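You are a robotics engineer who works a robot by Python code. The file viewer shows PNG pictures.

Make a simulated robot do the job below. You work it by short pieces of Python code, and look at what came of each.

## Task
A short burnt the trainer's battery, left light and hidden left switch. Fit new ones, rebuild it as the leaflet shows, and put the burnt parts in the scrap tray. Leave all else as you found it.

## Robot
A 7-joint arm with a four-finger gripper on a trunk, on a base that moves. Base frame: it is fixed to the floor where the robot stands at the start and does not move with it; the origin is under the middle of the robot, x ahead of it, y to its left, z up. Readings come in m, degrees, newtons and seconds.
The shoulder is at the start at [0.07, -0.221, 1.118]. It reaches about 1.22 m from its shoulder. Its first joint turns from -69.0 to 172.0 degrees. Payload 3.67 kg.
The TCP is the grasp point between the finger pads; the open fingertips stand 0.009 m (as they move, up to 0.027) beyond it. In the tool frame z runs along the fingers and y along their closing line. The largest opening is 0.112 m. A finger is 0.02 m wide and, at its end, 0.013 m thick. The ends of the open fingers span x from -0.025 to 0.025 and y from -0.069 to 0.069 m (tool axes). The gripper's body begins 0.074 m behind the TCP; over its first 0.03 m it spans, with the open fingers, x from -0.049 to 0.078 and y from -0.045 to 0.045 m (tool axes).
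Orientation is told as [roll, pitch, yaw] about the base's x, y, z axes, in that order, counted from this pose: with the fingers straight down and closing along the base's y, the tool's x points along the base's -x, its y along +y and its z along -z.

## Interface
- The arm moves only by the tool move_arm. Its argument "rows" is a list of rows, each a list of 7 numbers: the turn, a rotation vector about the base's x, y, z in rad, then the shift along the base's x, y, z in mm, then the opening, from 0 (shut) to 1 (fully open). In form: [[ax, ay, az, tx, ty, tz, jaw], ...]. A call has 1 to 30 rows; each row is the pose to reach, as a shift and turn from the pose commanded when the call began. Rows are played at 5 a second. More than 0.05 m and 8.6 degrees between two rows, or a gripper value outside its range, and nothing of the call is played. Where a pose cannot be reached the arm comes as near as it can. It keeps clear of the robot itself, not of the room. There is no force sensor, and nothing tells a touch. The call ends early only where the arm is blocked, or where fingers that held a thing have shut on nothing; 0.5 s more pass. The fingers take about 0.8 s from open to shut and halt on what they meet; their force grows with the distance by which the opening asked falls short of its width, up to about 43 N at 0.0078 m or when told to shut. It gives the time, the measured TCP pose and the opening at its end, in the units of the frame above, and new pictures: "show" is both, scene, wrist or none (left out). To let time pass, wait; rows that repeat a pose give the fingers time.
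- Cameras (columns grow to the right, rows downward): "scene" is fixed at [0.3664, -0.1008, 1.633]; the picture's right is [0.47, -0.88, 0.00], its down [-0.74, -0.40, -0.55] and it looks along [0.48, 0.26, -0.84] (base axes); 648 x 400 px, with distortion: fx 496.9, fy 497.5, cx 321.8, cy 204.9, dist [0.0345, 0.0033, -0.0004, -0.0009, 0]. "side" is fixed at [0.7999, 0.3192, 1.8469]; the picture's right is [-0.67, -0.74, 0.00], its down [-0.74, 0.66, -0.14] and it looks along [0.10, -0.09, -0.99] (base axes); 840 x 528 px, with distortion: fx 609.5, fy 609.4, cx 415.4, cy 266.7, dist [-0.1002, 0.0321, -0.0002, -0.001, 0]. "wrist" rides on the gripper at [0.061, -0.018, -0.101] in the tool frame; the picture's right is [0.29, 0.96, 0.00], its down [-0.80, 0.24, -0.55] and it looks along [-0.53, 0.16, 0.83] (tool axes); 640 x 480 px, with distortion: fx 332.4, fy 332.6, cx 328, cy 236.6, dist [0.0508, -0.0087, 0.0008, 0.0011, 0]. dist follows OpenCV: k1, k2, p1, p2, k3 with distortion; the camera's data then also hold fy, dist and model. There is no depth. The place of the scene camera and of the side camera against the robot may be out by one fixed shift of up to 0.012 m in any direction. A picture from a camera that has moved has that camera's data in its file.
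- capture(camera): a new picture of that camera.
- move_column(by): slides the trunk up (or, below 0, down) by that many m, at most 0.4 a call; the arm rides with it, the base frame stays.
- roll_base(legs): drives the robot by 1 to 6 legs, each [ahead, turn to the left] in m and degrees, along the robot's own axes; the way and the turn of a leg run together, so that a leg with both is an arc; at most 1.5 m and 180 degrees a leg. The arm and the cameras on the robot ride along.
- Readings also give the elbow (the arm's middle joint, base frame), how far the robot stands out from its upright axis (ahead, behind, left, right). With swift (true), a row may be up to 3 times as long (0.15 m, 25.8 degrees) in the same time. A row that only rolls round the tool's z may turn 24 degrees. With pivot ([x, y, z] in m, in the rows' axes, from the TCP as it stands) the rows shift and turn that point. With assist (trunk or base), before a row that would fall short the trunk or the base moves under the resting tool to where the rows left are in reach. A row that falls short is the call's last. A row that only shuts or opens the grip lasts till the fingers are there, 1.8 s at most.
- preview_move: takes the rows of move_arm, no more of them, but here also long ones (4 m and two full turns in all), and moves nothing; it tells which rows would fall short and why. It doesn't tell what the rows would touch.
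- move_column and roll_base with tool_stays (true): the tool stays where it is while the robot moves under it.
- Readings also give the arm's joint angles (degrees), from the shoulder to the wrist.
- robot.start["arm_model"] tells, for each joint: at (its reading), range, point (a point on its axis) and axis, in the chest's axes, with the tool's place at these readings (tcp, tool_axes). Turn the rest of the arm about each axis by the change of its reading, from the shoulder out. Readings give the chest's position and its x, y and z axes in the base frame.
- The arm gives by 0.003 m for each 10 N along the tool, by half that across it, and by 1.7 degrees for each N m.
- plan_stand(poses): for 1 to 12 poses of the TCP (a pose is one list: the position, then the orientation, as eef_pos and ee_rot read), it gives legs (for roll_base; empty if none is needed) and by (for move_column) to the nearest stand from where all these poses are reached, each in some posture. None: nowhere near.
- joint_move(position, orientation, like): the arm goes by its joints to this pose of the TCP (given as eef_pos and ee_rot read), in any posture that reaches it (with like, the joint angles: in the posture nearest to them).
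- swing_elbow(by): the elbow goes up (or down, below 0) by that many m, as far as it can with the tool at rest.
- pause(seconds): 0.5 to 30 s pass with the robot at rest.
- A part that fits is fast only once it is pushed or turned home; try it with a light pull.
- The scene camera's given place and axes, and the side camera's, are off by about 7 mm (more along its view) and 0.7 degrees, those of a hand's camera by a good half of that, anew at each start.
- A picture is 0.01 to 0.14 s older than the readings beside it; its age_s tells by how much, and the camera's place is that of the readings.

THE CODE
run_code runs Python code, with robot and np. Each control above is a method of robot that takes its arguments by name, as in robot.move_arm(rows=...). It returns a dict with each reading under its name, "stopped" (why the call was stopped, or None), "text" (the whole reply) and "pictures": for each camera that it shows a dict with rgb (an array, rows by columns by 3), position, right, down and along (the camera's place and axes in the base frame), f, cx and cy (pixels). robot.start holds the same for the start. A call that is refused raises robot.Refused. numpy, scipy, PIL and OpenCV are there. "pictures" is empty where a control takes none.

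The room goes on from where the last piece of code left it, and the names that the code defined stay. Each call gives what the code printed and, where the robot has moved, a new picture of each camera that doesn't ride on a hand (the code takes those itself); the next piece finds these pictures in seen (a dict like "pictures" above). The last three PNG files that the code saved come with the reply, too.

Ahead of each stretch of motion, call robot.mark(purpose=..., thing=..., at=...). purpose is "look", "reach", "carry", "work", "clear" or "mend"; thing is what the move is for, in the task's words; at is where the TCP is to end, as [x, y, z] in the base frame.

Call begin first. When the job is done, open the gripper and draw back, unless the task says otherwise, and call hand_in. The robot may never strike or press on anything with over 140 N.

Request:
begin()

```text
The code runs in /workdir/runs/start0.
clock: 0.0
eef_pos: [0.6326, -0.2188, 0.9801]
ee_rot: [0.1, 0.0, 0.0]
opening: 0.1121
joint angles: [153.1, 15.9, 11.4, 119.5, -30.8, -40.0, 27.8]
elbow: [0.3306, -0.3543, 1.5474]
trunk travel left (down, up): [-0.566, 0.274]
robot x, y, heading: [0.0004, -0.0013, -0.1]
stands out: [0.702, 0.28, 0.3, 0.436]
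chest position: [0.0003, -0.0003, 1.1174]
chest axes: [[1.0, 0.0, -0.0002], [0.0, 1.0, 0.0003], [0.0002, -0.0003, 1.0]]
at 0 s; pictures: scene, side
```

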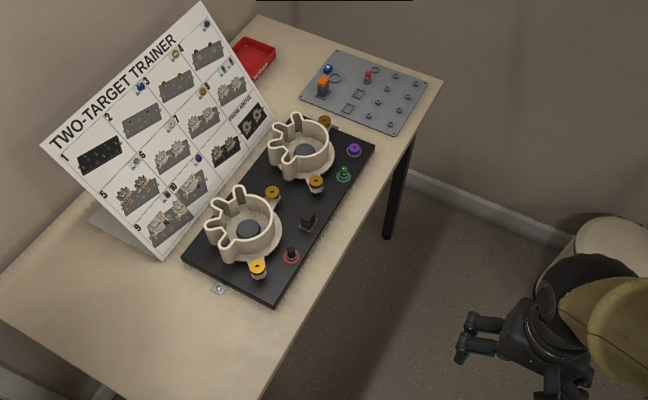

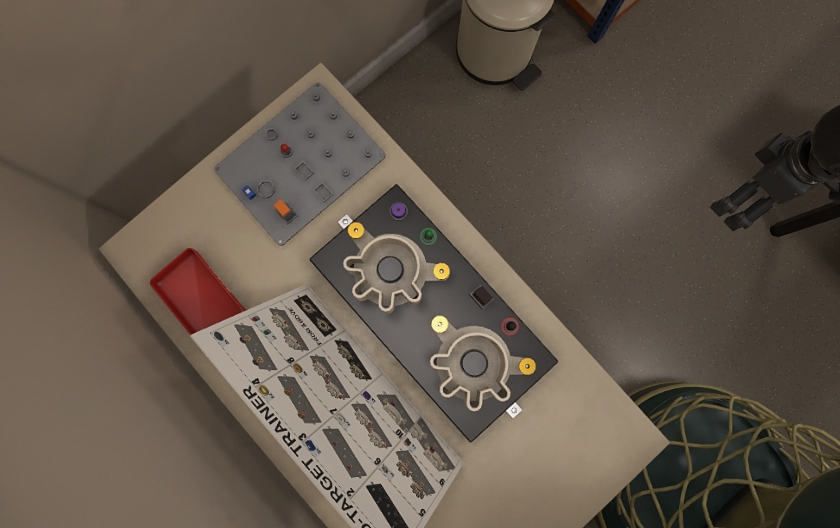

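```python
from PIL import Image
import cv2
print(robot.start.keys())
print(robot.start['arm_model'])
P=robot.start['pictures']
for k,v in P.items():
    print(k,{a:b for a,b in v.items() if a!='rgb'})
def crop(im,box,s,name):
    I=Image.fromarray(im).crop(box); I=I.resize((int(I.width*s),int(I.height*s)),Image.LANCZOS); I.save(name)
crop(P['scene']['rgb'],(30,0,290,270),4,'a.png')
crop(P['side']['rgb'],(180,270,480,528),4,'b.png')
w=robot.capture(camera='wrist')
print(w.keys())
Image.fromarray(w['pictures']['wrist']['rgb']).save('c.png')
```

```text
dict_keys(['stopped', 'text', 'clock', 'eef_pos', 'ee_rot', 'opening', 'joint angles', 'elbow', 'trunk travel left (down, up)', 'robot x, y, heading', 'stands out', 'chest position', 'chest axes', 'pictures', 'arm_model'])
{'at': [153.12, 15.95, 11.37, 119.48, -30.84, -40.0, 27.82], 'range': [[-66.0, 170.0], [-23.0, 147.0], [-147.0, 147.0], [2.0, 144.0], [-164.0, 164.0], [-115.0, 115.0], [-172.0, 172.0]], 'point': [[0.0698, -0.1358, 0.0001], [0.0698, -0.2211, 0.0002], [0.1376, -0.2639, 0.134], [0.3287, -0.3569, 0.4318], [0.4461, -0.3161, 0.3344], [0.6317, -0.2182, 0.0844], [0.6317, -0.2182, 0.0294]], 'axis': [[0.0, -1.0, 0.0003], [0.892, -0.0002, -0.452], [0.4346, -0.2744, 0.8578], [-0.0542, 0.9428, 0.329], [0.5688, 0.3, -0.7658], [0.4672, -0.8842, 0.0006], [0.0005, -0.0004, -1.0]], 'slides': [False, False, False, False, False, False, False], 'tcp': [0.6318, -0.2183, -0.1371], 'tool_axes': [[-1.0, -0.0006, -0.0005], [-0.0006, 1.0, -0.0004], [0.0005, -0.0004, -1.0]]}
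scene {'position': array([ 0.3664, -0.1008,  1.633 ]), 'right': array([ 0.4745, -0.8803,  0.    ]), 'down': array([-0.7368, -0.3971, -0.5472]), 'along': array([ 0.4817,  0.2596, -0.837 ]), 'f': 496.9, 'cx': 321.8, 'cy': 204.9, 'fy': 497.5, 'dist': array([ 0.0345,  0.0033, -0.0004, -0.0009,  0.    ]), 'model': 'radial', 'age_s': 0.068}
wrist {'position': array([ 0.5711, -0.2365,  1.082 ]), 'right': array([-0.2893,  0.9572,  0.    ]), 'down': array([0.7963, 0.2408, 0.5549]), 'along': array([ 0.5311,  0.1605, -0.8319]), 'f': 332.4, 'cx': 328.0, 'cy': 236.6, 'fy': 332.6, 'dist': array([ 0.0508, -0.0087,  0.0008,  0.0011,  0.    ]), 'model': 'radial', 'age_s': 0.02}
side {'position': array([0.7999, 0.3192, 1.8469]), 'right': array([-0.6692, -0.7431,  0.    ]), 'down': array([-0.7358,  0.6627, -0.1392]), 'along': array([ 0.1034, -0.0931, -0.9903]), 'f': 609.5, 'cx': 415.4, 'cy': 266.7, 'fy': 609.4, 'dist': array([-0.1002,  0.0321, -0.0002, -0.001 ,  0.    ]), 'model': 'radial', 'age_s': 0.058}
dict_keys(['stopped', 'text', 'taken', 'pictures'])
at 0 s; pictures: a.png, b.png, c.png
```

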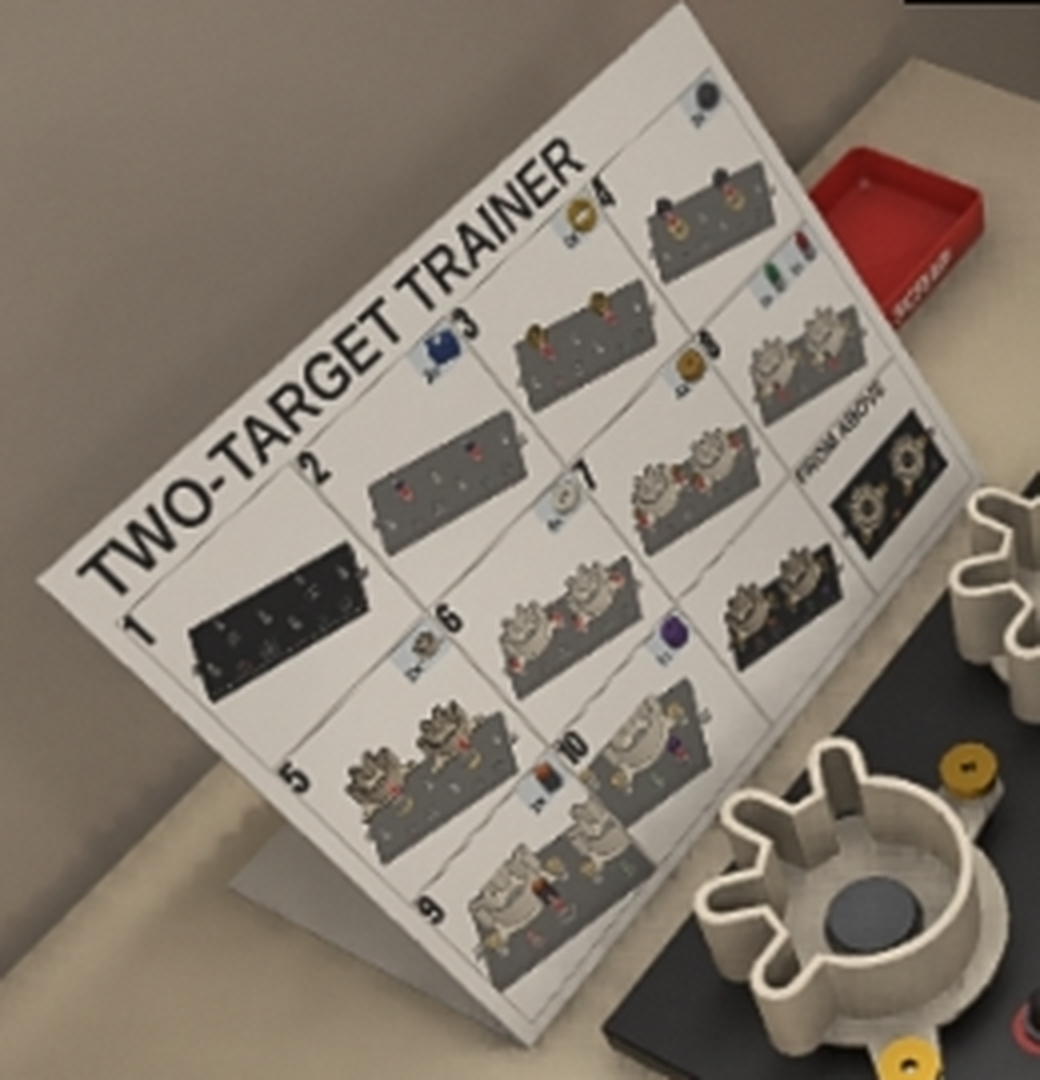

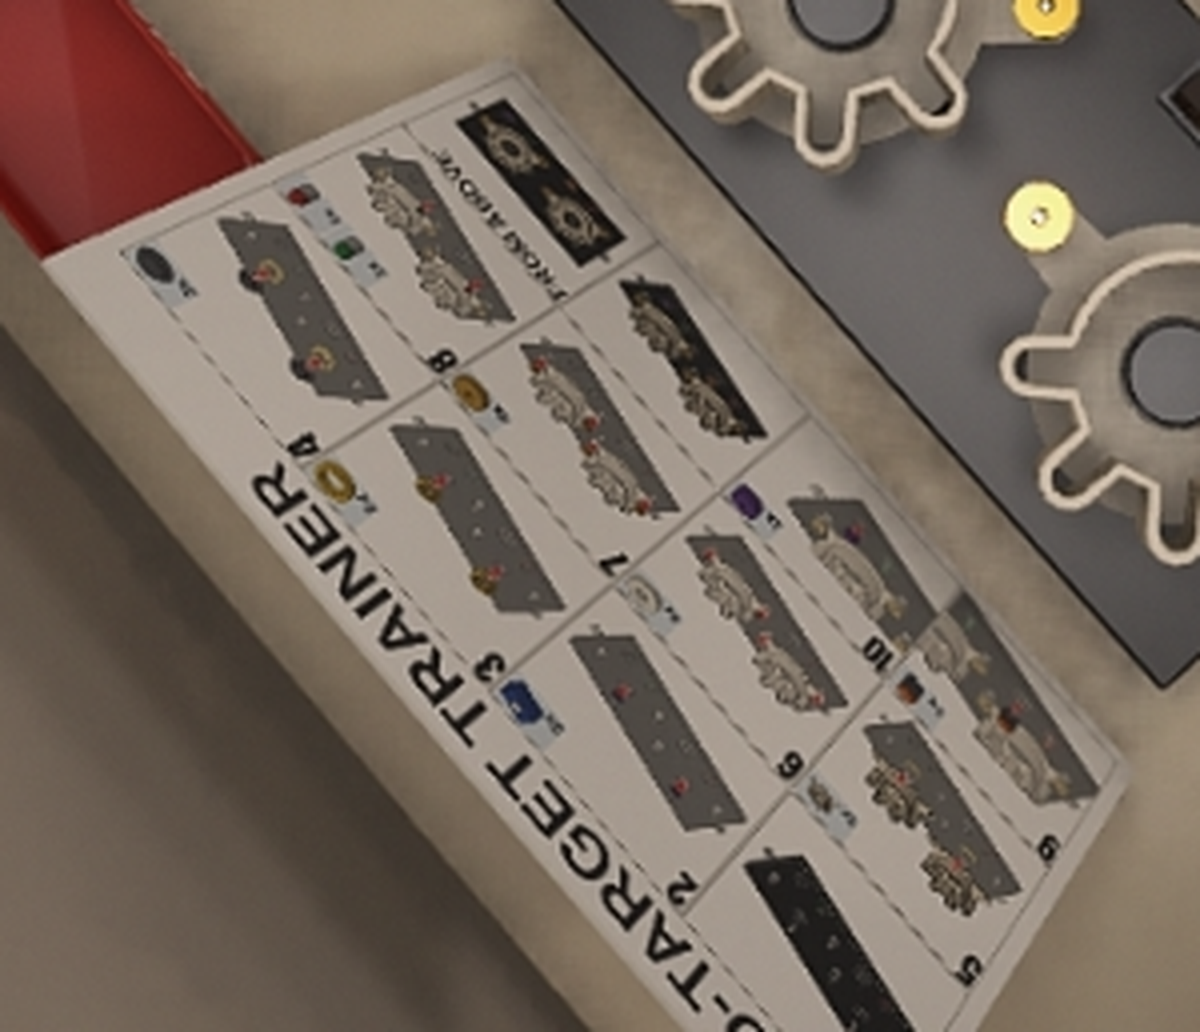

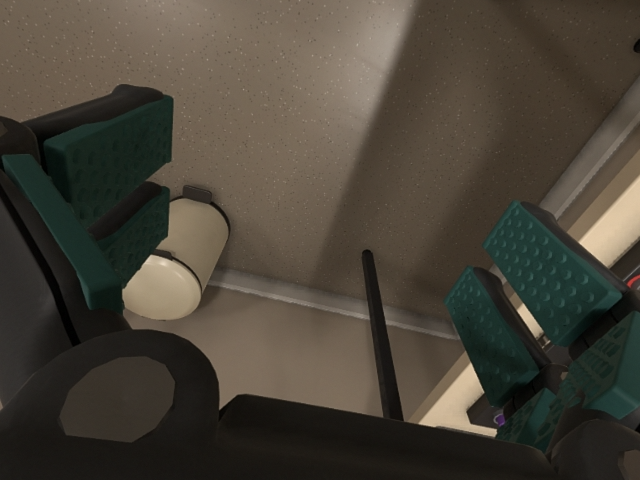

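```python
def avg(cam,n=8):
    L=[robot.capture(camera=cam)['pictures'][cam] for i in range(n)]
    p=dict(L[-1]); p['rgb']=np.clip(np.mean([l['rgb'].astype(float) for l in L],0),0,255).astype(np.uint8); return p
S0=avg('scene'); D0=avg('side')
crop(S0['rgb'],(170,100,400,320),5,'a.png')
crop(D0['rgb'],(300,170,570,450),4.5,'b.png')
I1=Image.fromarray(S0['rgb']).crop((290,40,440,150)).resize((900,660),Image.LANCZOS)
I2=Image.fromarray(D0['rgb']).crop((205,75,395,255)).resize((950,900),Image.LANCZOS)
I=Image.new('RGB',(1850,900)); I.paste(I1,(0,0)); I.paste(I2,(900,0)); I.save('c.png')
```

```text
at 0 s; pictures: a.png, b.png, c.png
```

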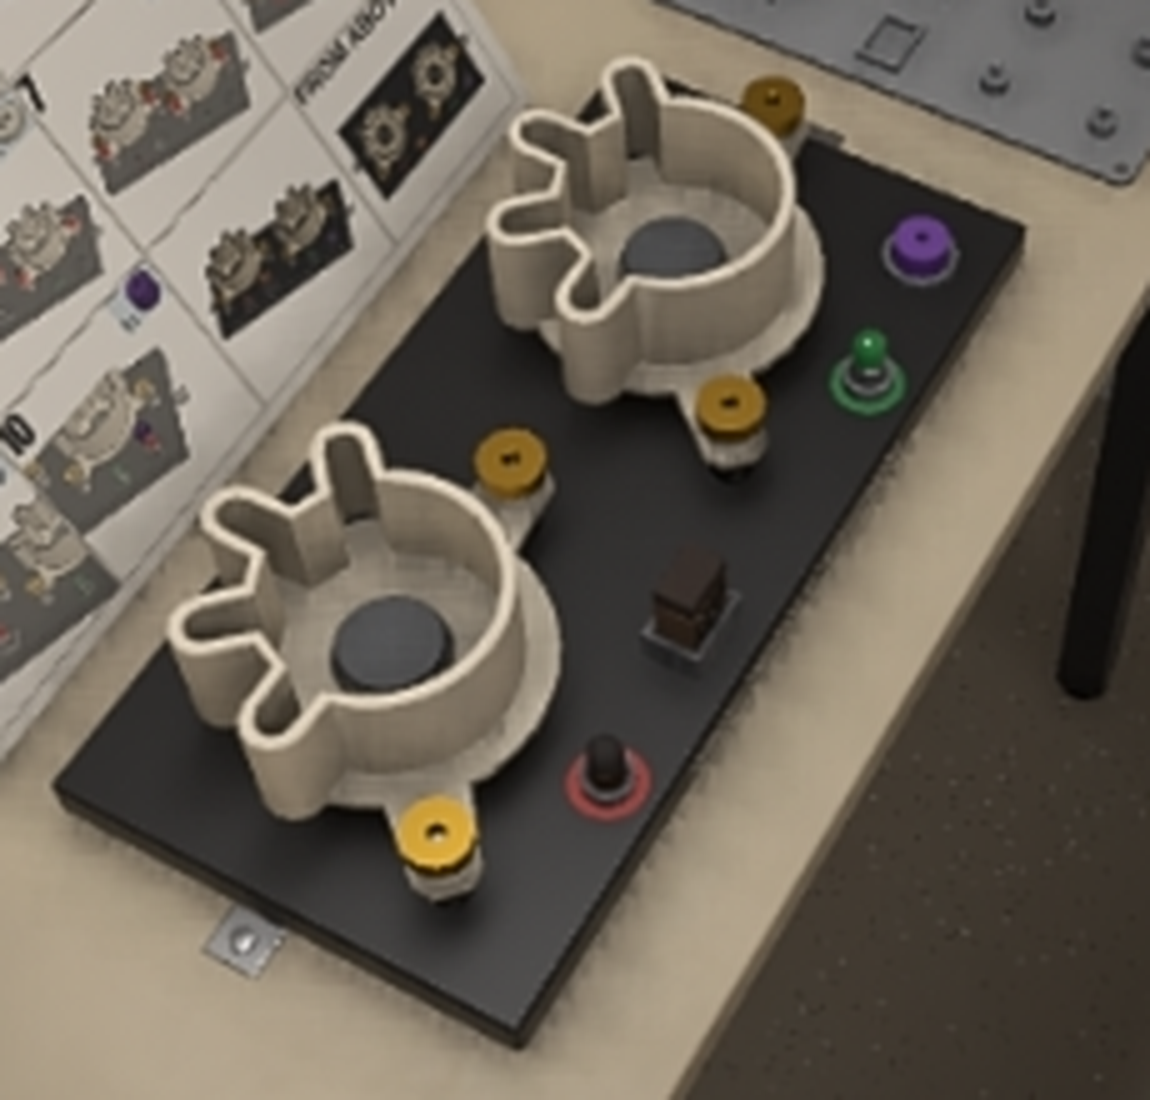

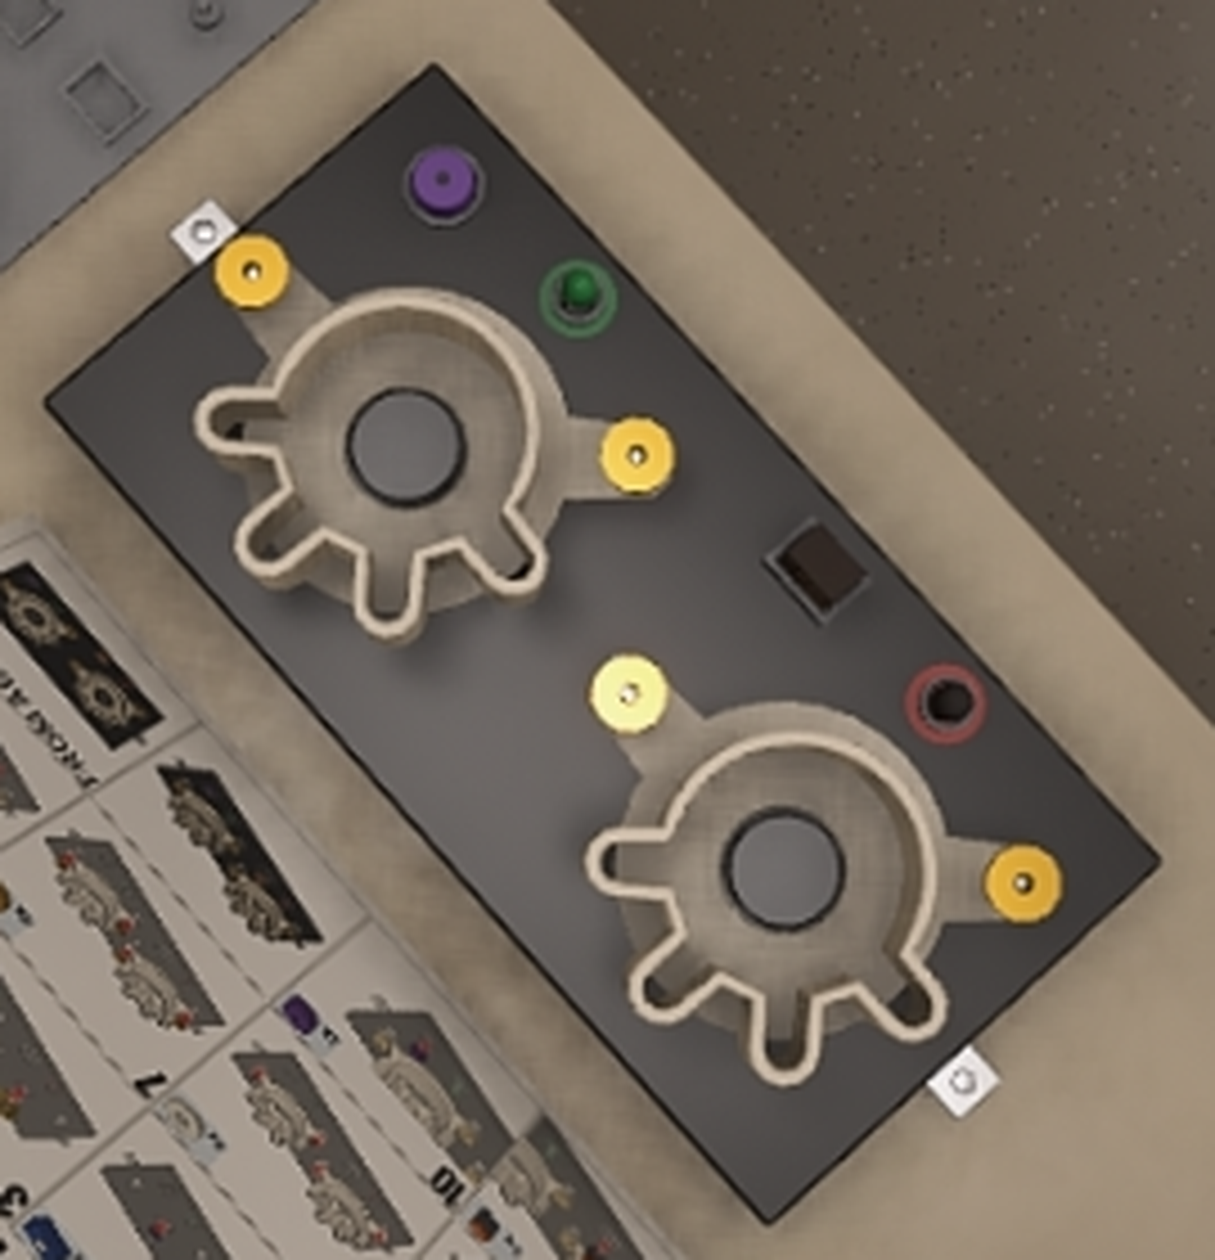

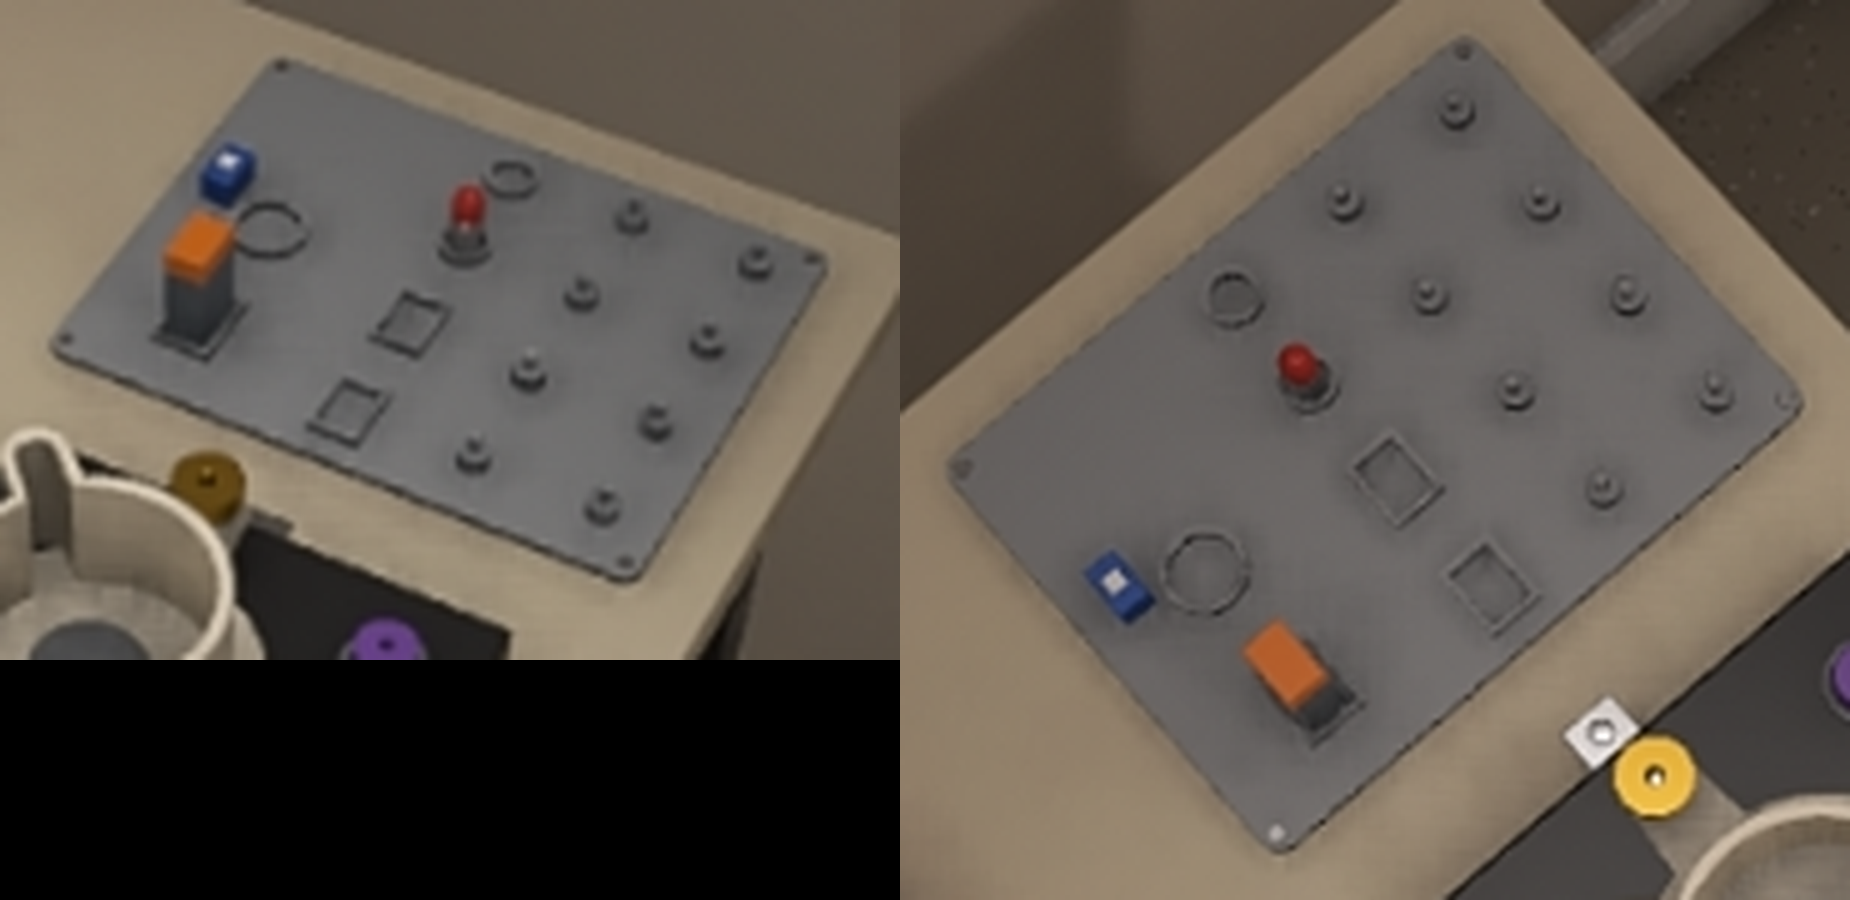

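```python
def K_(c): return np.array([[c['f'],0,c['cx']],[0,c.get('fy',c['f']),c['cy']],[0,0,1.]])
def Rc(c):
    R=np.array([c['right'],c['down'],c['along']],float).T
    U,_,Vt=np.linalg.svd(R); return U@Vt
def ray(c,uv):
    p=cv2.undistortPoints(np.array([[uv]],float),K_(c),np.array(c['dist'],float))[0,0]
    d=Rc(c)@np.array([p[0],p[1],1.]); return np.array(c['position'],float),d/np.linalg.norm(d)
def proj(c,X):
    X=np.atleast_2d(np.array(X,float)); Y=(X-np.array(c['position']))@Rc(c)
    return cv2.projectPoints(Y,np.zeros(3),np.zeros(3),K_(c),np.array(c['dist'],float))[0][:,0].squeeze()
def tri(obs):
    A=np.zeros((3,3));b=np.zeros(3);R=[]
    for c,uv in obs:
        o,d=ray(c,uv);M=np.eye(3)-np.outer(d,d);A+=M;b+=M@o;R.append((o,M))
    X=np.linalg.solve(A,b); return X,[round(float(np.linalg.norm(M@(X-o)))*1000,1) for o,M in R]
def onz(c,uv,z):
    o,d=ray(c,uv); return o+d*(z-o[2])/d[2]
np.set_printoptions(precision=4,suppress=True,linewidth=160)
a=lambda x,y:(170+x/5-.5,100+y/5-.5)
b=lambda x,y:(300+x/4.5-.5,170+y/4.5-.5)
c1=lambda x,y:(290+x/6-.5,40+y/6-.5)
c2=lambda x,y:(205+(x-900)/5-.5,75+y/5-.5)
pts={'nutL1':(a(437,832),b(1023,883)),'nutL2':(a(511,459),b(629,693)),'nutR1':(a(730,403),b(637,455)),'nutR2':(a(773,99),b(252,271)),
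'btnL':(a(391,643),b(784,870)),'purple':(a(922,237),b(443,178)),'green':(a(870,345),b(579,288)),'burntL':(a(605,753),b(950,702)),
'bat':(a(690,578),b(822,567)),'cFL':(a(520,1034),b(1160,859)),'cFR':(a(1024,228),b(435,64)),'cBL':(a(54,785),b(768,1223)),
'screwL':(a(244,940),b(963,1081)),
'newsw':(c1(229,160),c2(1114,581)),'newbat':(c1(200,240),c2(1285,662)),'newled':(c1(469,200),c2(1297,361)),
'p1':(c1(282,66),c2(961,467)),'p2':(c1(813,259),c2(1463,51)),'p3':(c1(625,563),c2(1786,401)),'p4':(c1(66,340),c2(1277,833)),
'peg1':(c1(603,497),c2(1714,381)),'peg2':(c1(474,443),c2(1601,480)),
'f1':(a(343,425),b(588,862)),'f4':(a(262,745),b(932,1032))}
W={}
for k,(u,v) in pts.items():
    X,e=tri([(S0,u),(D0,v)]);W[k]=X;print(k,X,e)
# leaflet
la=lambda x,y:(30+x/4-.5,y/4-.5)
src=np.array([la(38,578),la(683,2),la(985,480),la(530,1047)],np.float32)
H=cv2.getPerspectiveTransform(src,np.array([[0,0],[1600,0],[1600,1130],[0,1130]],np.float32))
Image.fromarray(cv2.warpPerspective(S0['rgb'],H,(1600,1130),flags=cv2.INTER_LANCZOS4)).save('a.png')
lb=lambda x,y:(180+x/4-.5,270+y/4-.5)
for n,u,v in [('TR',la(683,2),lb(44,260)),('BR',la(985,480),lb(510,60)),('BL',la(530,1047),lb(1130,762))]:
    X,e=tri([(S0,u),(D0,v)]);W['leaf'+n]=X;print(n,X,e)
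W['leafTL']=W['leafBL']+W['leafTR']-W['leafBR'];print(W['leafTL'])
def rect_leaf(c,name,w=1600,h=1130):
    u,v=np.meshgrid(np.linspace(0,1,w),np.linspace(0,1,h))
    X=W['leafTL']+u[...,None]*(W['leafTR']-W['leafTL'])+v[...,None]*(W['leafBL']-W['leafTL'])
    m=proj(c,X.reshape(-1,3)).reshape(h,w,2).astype(np.float32)
    Image.fromarray(cv2.remap(c['rgb'],m[...,0],m[...,1],cv2.INTER_LANCZOS4)).save(name)
rect_leaf(D0,'b.png')
```

```text
nutL1 [0.6602 0.194  0.8213] [3.1, 3.1]
nutL2 [0.8108 0.2551 0.824 ] [3.4, 3.4]
nutR1 [0.8752 0.1922 0.8243] [4.0, 4.0]
nutR2 [1.025  0.2532 0.8274] [4.4, 4.4]
btnL [0.723  0.256  0.8116] [3.2, 3.2]
purple [1.0092 0.1712 0.7977] [4.4, 4.4]
green [0.9401 0.1621 0.8061] [4.7, 4.7]
burntL [0.7263 0.1645 0.7982] [3.6, 3.6]
bat [0.7978 0.168  0.8191] [4.5, 4.5]
cFL [0.6238 0.1416 0.7714] [3.3, 3.3]
cFR [1.0501 0.1397 0.7785] [4.3, 4.3]
cBL [0.6248 0.35   0.776 ] [2.2, 2.2]
screwL [0.6109 0.2567 0.7577] [2.8, 2.8]
newsw [1.221  0.3485 0.7834] [4.9, 4.9]
newbat [1.1459 0.3216 0.8129] [4.6, 4.6]
newled [1.2353 0.2463 0.794 ] [5.0, 5.0]
p1 [1.2995 0.3639 0.768 ] [4.8, 4.8]
p2 [1.2994 0.1183 0.7655] [5.5, 5.5]
p3 [1.1131 0.1196 0.7649] [5.1, 5.1]
p4 [1.1142 0.3653 0.7667] [4.1, 4.1]
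peg1 [1.1329 0.1372 0.7743] [3.6, 3.6]
peg2 [1.1318 0.1925 0.7772] [4.2, 4.2]
f1 [0.7764 0.3078 0.8542] [4.5, 4.5]
f4 [0.6484 0.2573 0.8505] [4.1, 4.1]
TR [1.0227 0.5282 1.0276] [3.4, 3.4]
BR [1.0218 0.3799 0.7653] [4.4, 4.4]
BL [0.6064 0.3838 0.757 ] [0.8, 0.8]
[0.6073 0.5321 1.0193]
at 0 s; pictures: a.png, b.png
```

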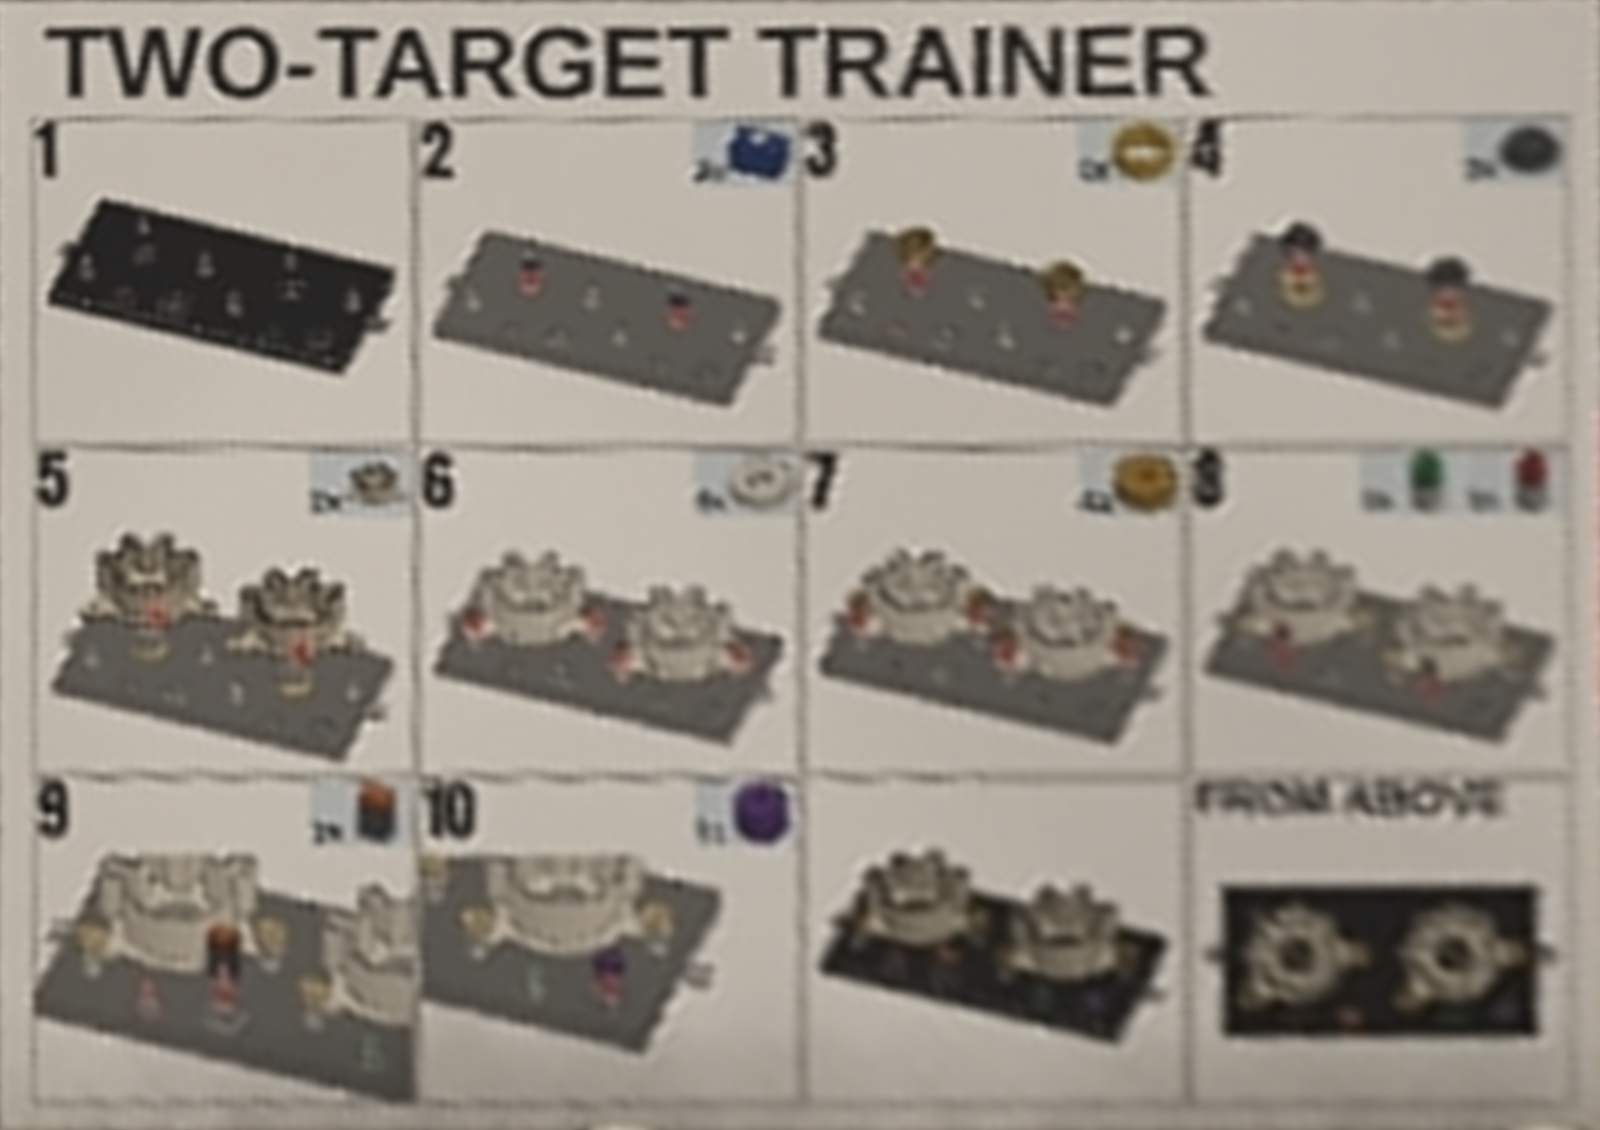

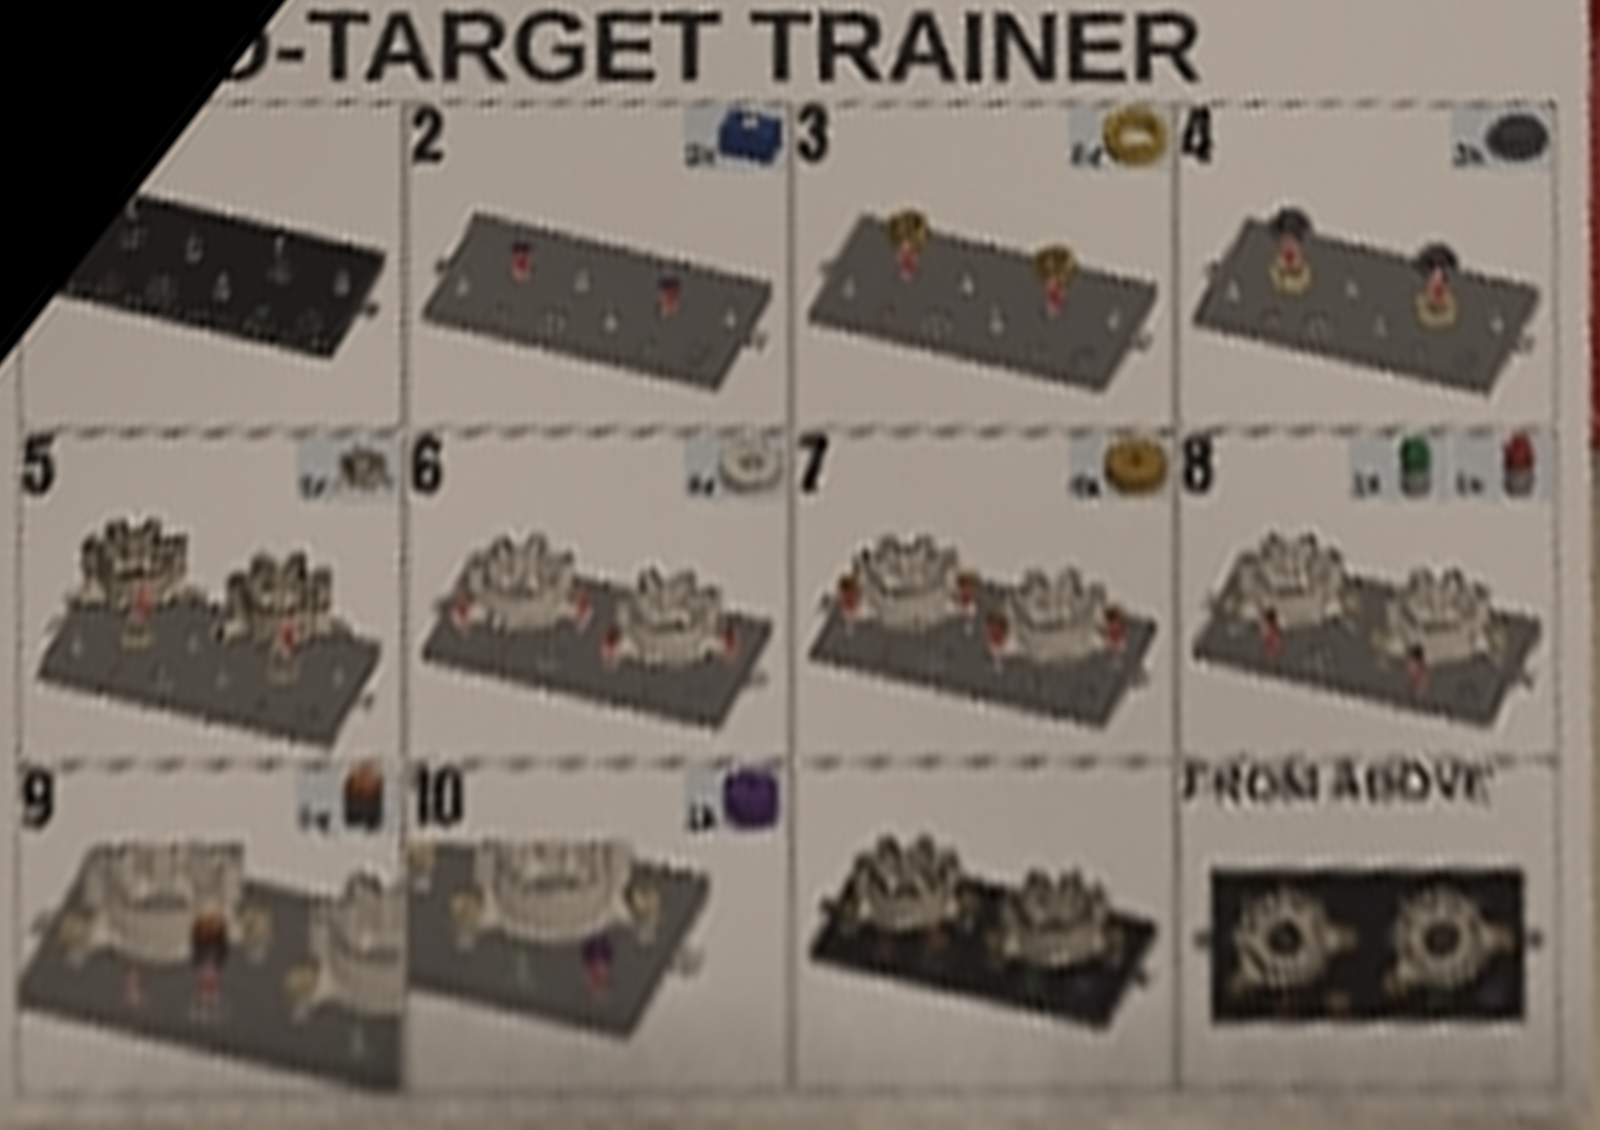

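```python
for n,u,v in [('FR',(443,81),(321,63)),('BR',(259,15),(100,247))]:
    print(n,tri([(S0,u),(D0,v)]))
print('FL',onz(D0,(669,442),0.757), 'scene left edge',onz(S0,(0,317),0.757),onz(S0,(130,399),0.757),onz(S0,(259,399),0.757))
print('leg',onz(S0,(387,237),0),'bin',onz(D0,(495,70),0.0),onz(D0,(530,85),0.02))
print('base',[onz(D0,p,0.3) for p in [(690,383),(625,395),(800,440),(615,500)]])
print('tray',tri([(S0,(245,38)),(D0,(151,282))]),tri([(S0,(275,48)),(D0,(191,249))]))
def ortho(c,x0,x1,y0,y1,z,s,name=None):
    w=int((x1-x0)*s);h=int((y1-y0)*s)
    u,v=np.meshgrid(x0+(np.arange(w)+.5)/s,y1-(np.arange(h)+.5)/s)
    X=np.stack([u,v,np.full_like(u,z)],-1).reshape(-1,3)
    m=proj(c,X).reshape(h,w,2).astype(np.float32)
    Y=((X-np.array(c['position']))@Rc(c)).reshape(h,w,3)
    bad=(Y[...,2]<=0)|(np.hypot(Y[...,0],Y[...,1])>1.4*Y[...,2]); m[bad]=-100
    im=cv2.remap(c['rgb'],m[...,0],m[...,1],cv2.INTER_CUBIC)
    if name: Image.fromarray(im).save(name)
    return im
ortho(D0,0.2,1.5,-0.2,0.8,0.757,1000,'a.png')
crop(D0['rgb'],(560,80,840,528),2.5,'b.png')
poses=[[0.5,0.25,0.85,0,0,90],[0.66,0.194,0.82,0,0,45],[0.81,0.255,0.82,0,0,0],[0.8,0.168,0.81,0,0,90],[1.235,0.246,0.79,0,0,90],[1.22,0.35,0.78,0,0,90],[1.18,0.49,0.83,0,0,90],[1.13,0.137,0.79,0,0,90]]
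print(robot.plan_stand(poses=poses)['text'])
```

```text
FR (array([1.3312, 0.0826, 0.7602]), [5.9, 5.9])
BR (array([1.3346, 0.6232, 0.7614]), [4.5, 4.5])
FL [0.3774 0.092  0.757 ] scene left edge [0.3815 0.568  0.757 ] [0.3799 0.2687 0.757 ] [0.4802 0.0795 0.757 ]
leg [1.2957 0.1211 0.    ] bin [ 1.2989 -0.4783  0.    ] [ 1.1815 -0.5185  0.02  ]
base [array([ 0.2683, -0.1472,  0.3   ]), array([ 0.3627, -0.0011,  0.3   ]), array([-0.0375, -0.2613,  0.3   ]), array([0.1919, 0.1968, 0.3   ])]
tray (array([1.2083, 0.5839, 0.7877]), [5.0, 5.0]) (array([1.2027, 0.49  , 0.7966]), [5.8, 5.8])
legs: [[0.0, -14.0], [0.6185, 0.0], [0.0, 74.0]]
by: -0.2
at 0 s; pictures: scene, side, a.png, b.png
```

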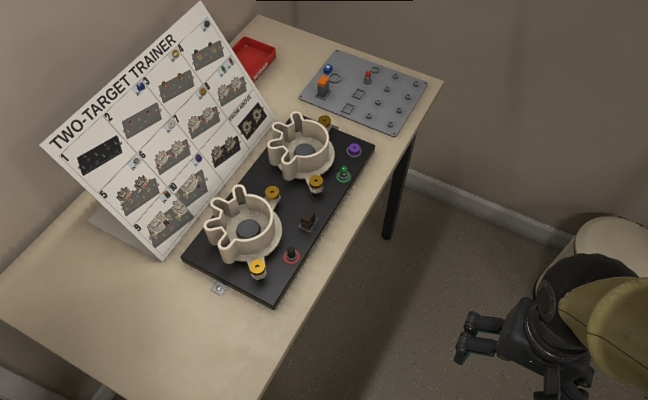

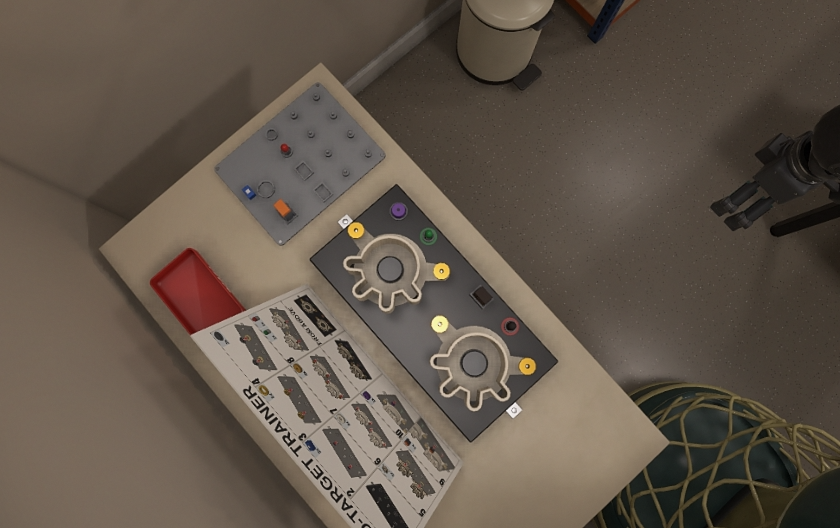

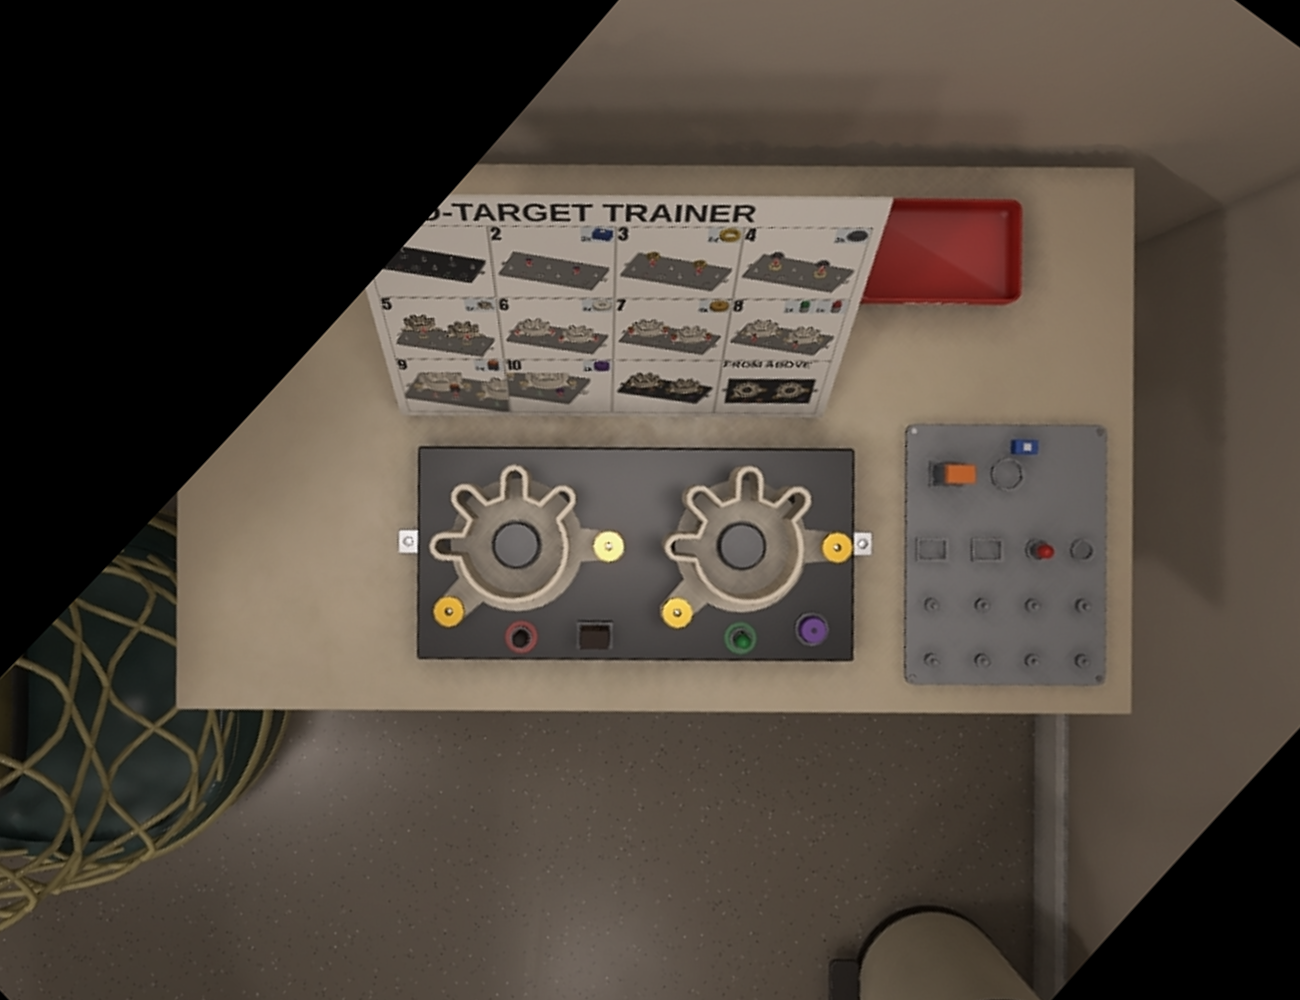

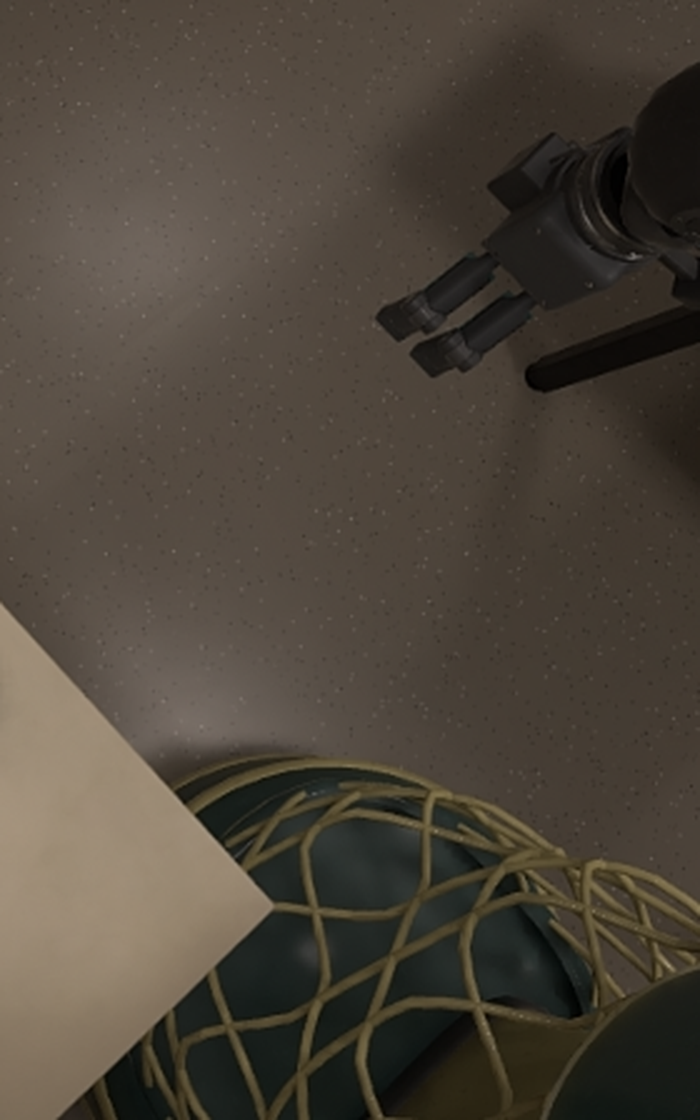

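```python
from scipy.spatial.transform import Rotation as Rot
from scipy.optimize import least_squares
print('other leg',onz(D0,(775,231),0))
AM=robot.start['arm_model']
def fk(q):
    R=np.eye(3);t=np.zeros(3);pts=[]
    for i in range(7):
        p=np.array(AM['point'][i]);ax=np.array(AM['axis'][i]);ax=ax/np.linalg.norm(ax)
        pts.append(R@p+t)
        Ri=Rot.from_rotvec(ax*np.radians(q[i]-AM['at'][i])).as_matrix()
        t=R@(p-Ri@p)+t;R=R@Ri
    return R@np.array(AM['tcp'])+t,R@np.array(AM['tool_axes']).T,pts
R0=np.diag([-1.,1,-1])
def Rtool(rpy): return Rot.from_euler('xyz',rpy,degrees=True).as_matrix()@R0
rng=np.array(AM['range'])
def ik(p,rpy,stand,h,q0=None):
    Rb=Rot.from_euler('z',stand[2],degrees=True).as_matrix()
    pl=Rb.T@(np.array(p)-[stand[0],stand[1],h]);Rl=Rb.T@Rtool(rpy)
    q0=np.array(AM['at']) if q0 is None else q0
    def f(q):
        a,R,_=fk(q);return np.r_[(a-pl)*1000,Rot.from_matrix(R@Rl.T).as_rotvec()*300,(q-q0)[:3]*0.01]
    s=least_squares(f,q0,bounds=(rng[:,0],rng[:,1]));return s.x,np.linalg.norm(s.fun[:6])
T=[([0.5,0.22,0.85],90),([0.66,0.194,0.82],45),([0.81,0.255,0.82],0),([0.8,0.168,0.81],90),([0.8,0.168,0.95],90),([1.235,0.246,0.79],90),([1.22,0.35,0.78],0),([1.16,0.54,0.82],90),([1.13,0.137,0.79],45)]
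for st,h in [((0.62,-0.30,72),1.117),((0.62,-0.30,72),0.95),((0.60,-0.27,60),1.0)]:
    print(st,h)
    for p,y in T:
        q,e=ik(p,[0,0,y],st,h);print(p,y,q.round(0),round(e,1))
```

```text
other leg [ 0.3086 -0.7861  0.    ]
(0.62, -0.3, 72) 1.117
[0.5, 0.22, 0.85] 90 [141. -23.  49. 110. -32. -31.  61.] 0.0
[0.66, 0.194, 0.82] 45 [138. -12.  38. 124. -47. -23. 108.] 0.0
[0.81, 0.255, 0.82] 0 [136.  -2.  25. 120. -42. -24. 131.] 0.0
[0.8, 0.168, 0.81] 90 [138.  -1.  27. 131. -62. -19.  64.] 0.0
[0.8, 0.168, 0.95] 90 [154.   4.  30. 132. -33. -31.  37.] 0.0
[1.235, 0.246, 0.79] 90 [133.  26.  -0. 104. -35. -31.  -7.] 0.0
[1.22, 0.35, 0.78] 0 [125.  20.   5.  90. -27. -37.  80.] 0.0
[1.16, 0.54, 0.82] 90 [114.   9.  11.  61. -17. -55. -11.] 0.0
[1.13, 0.137, 0.79] 45 [140.  24.  -2. 125. -56. -21.  64.] 0.0
(0.62, -0.3, 72) 0.95
[0.5, 0.22, 0.85] 90 [156. -17.  52. 109. -13. -44.  45.] 0.0
[0.66, 0.194, 0.82] 45 [155.  -6.  43. 123. -21. -36.  86.] 0.0
[0.81, 0.255, 0.82] 0 [152.   2.  28. 120. -24. -39. 116.] 0.0
[0.8, 0.168, 0.81] 90 [156.   5.  31. 131. -29. -34.  34.] 0.0
[0.8, 0.168, 0.95] 90 [169.   9.  32. 126. -18. -50.  24.] 0.0
[1.235, 0.246, 0.79] 90 [148.  26.  -0. 104. -31. -45. -10.] 0.0
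[1.22, 0.35, 0.78] 0 [138.  21.   5.  92. -26. -49.  79.] 0.0
[1.16, 0.54, 0.82] 90 [124.   9.  12.  60. -16. -65. -12.] 0.0
[1.13, 0.137, 0.79] 45 [159.  24.  -3. 126. -37. -36.  47.] 0.0
(0.6, -0.27, 60) 1.0
[0.5, 0.22, 0.85] 90 [155. -23.  61. 110. -18. -40.  46.] 0.0
[0.66, 0.194, 0.82] 45 [152. -12.  49. 123. -26. -32.  87.] 0.0
[0.81, 0.255, 0.82] 0 [148.  -6.  35. 118. -25. -34. 114.] 0.0
[0.8, 0.168, 0.81] 90 [151.  -3.  37. 130. -33. -29.  34.] 0.0
[0.8, 0.168, 0.95] 90 [164.   3.  39. 126. -17. -44.  20.] 0.0
[1.235, 0.246, 0.79] 90 [138.  17.   8. 100. -28. -42. -14.] 0.0
[1.22, 0.35, 0.78] 0 [130.  11.  12.  87. -22. -47.  75.] 0.0
[1.16, 0.54, 0.82] 90 [118.  -2.  15.  54. -14. -65. -15.] 0.0
[1.13, 0.137, 0.79] 45 [148.  18.   7. 122. -38. -32.  45.] 0.0
at 0 s; pictures: none, as the robot has not moved
```

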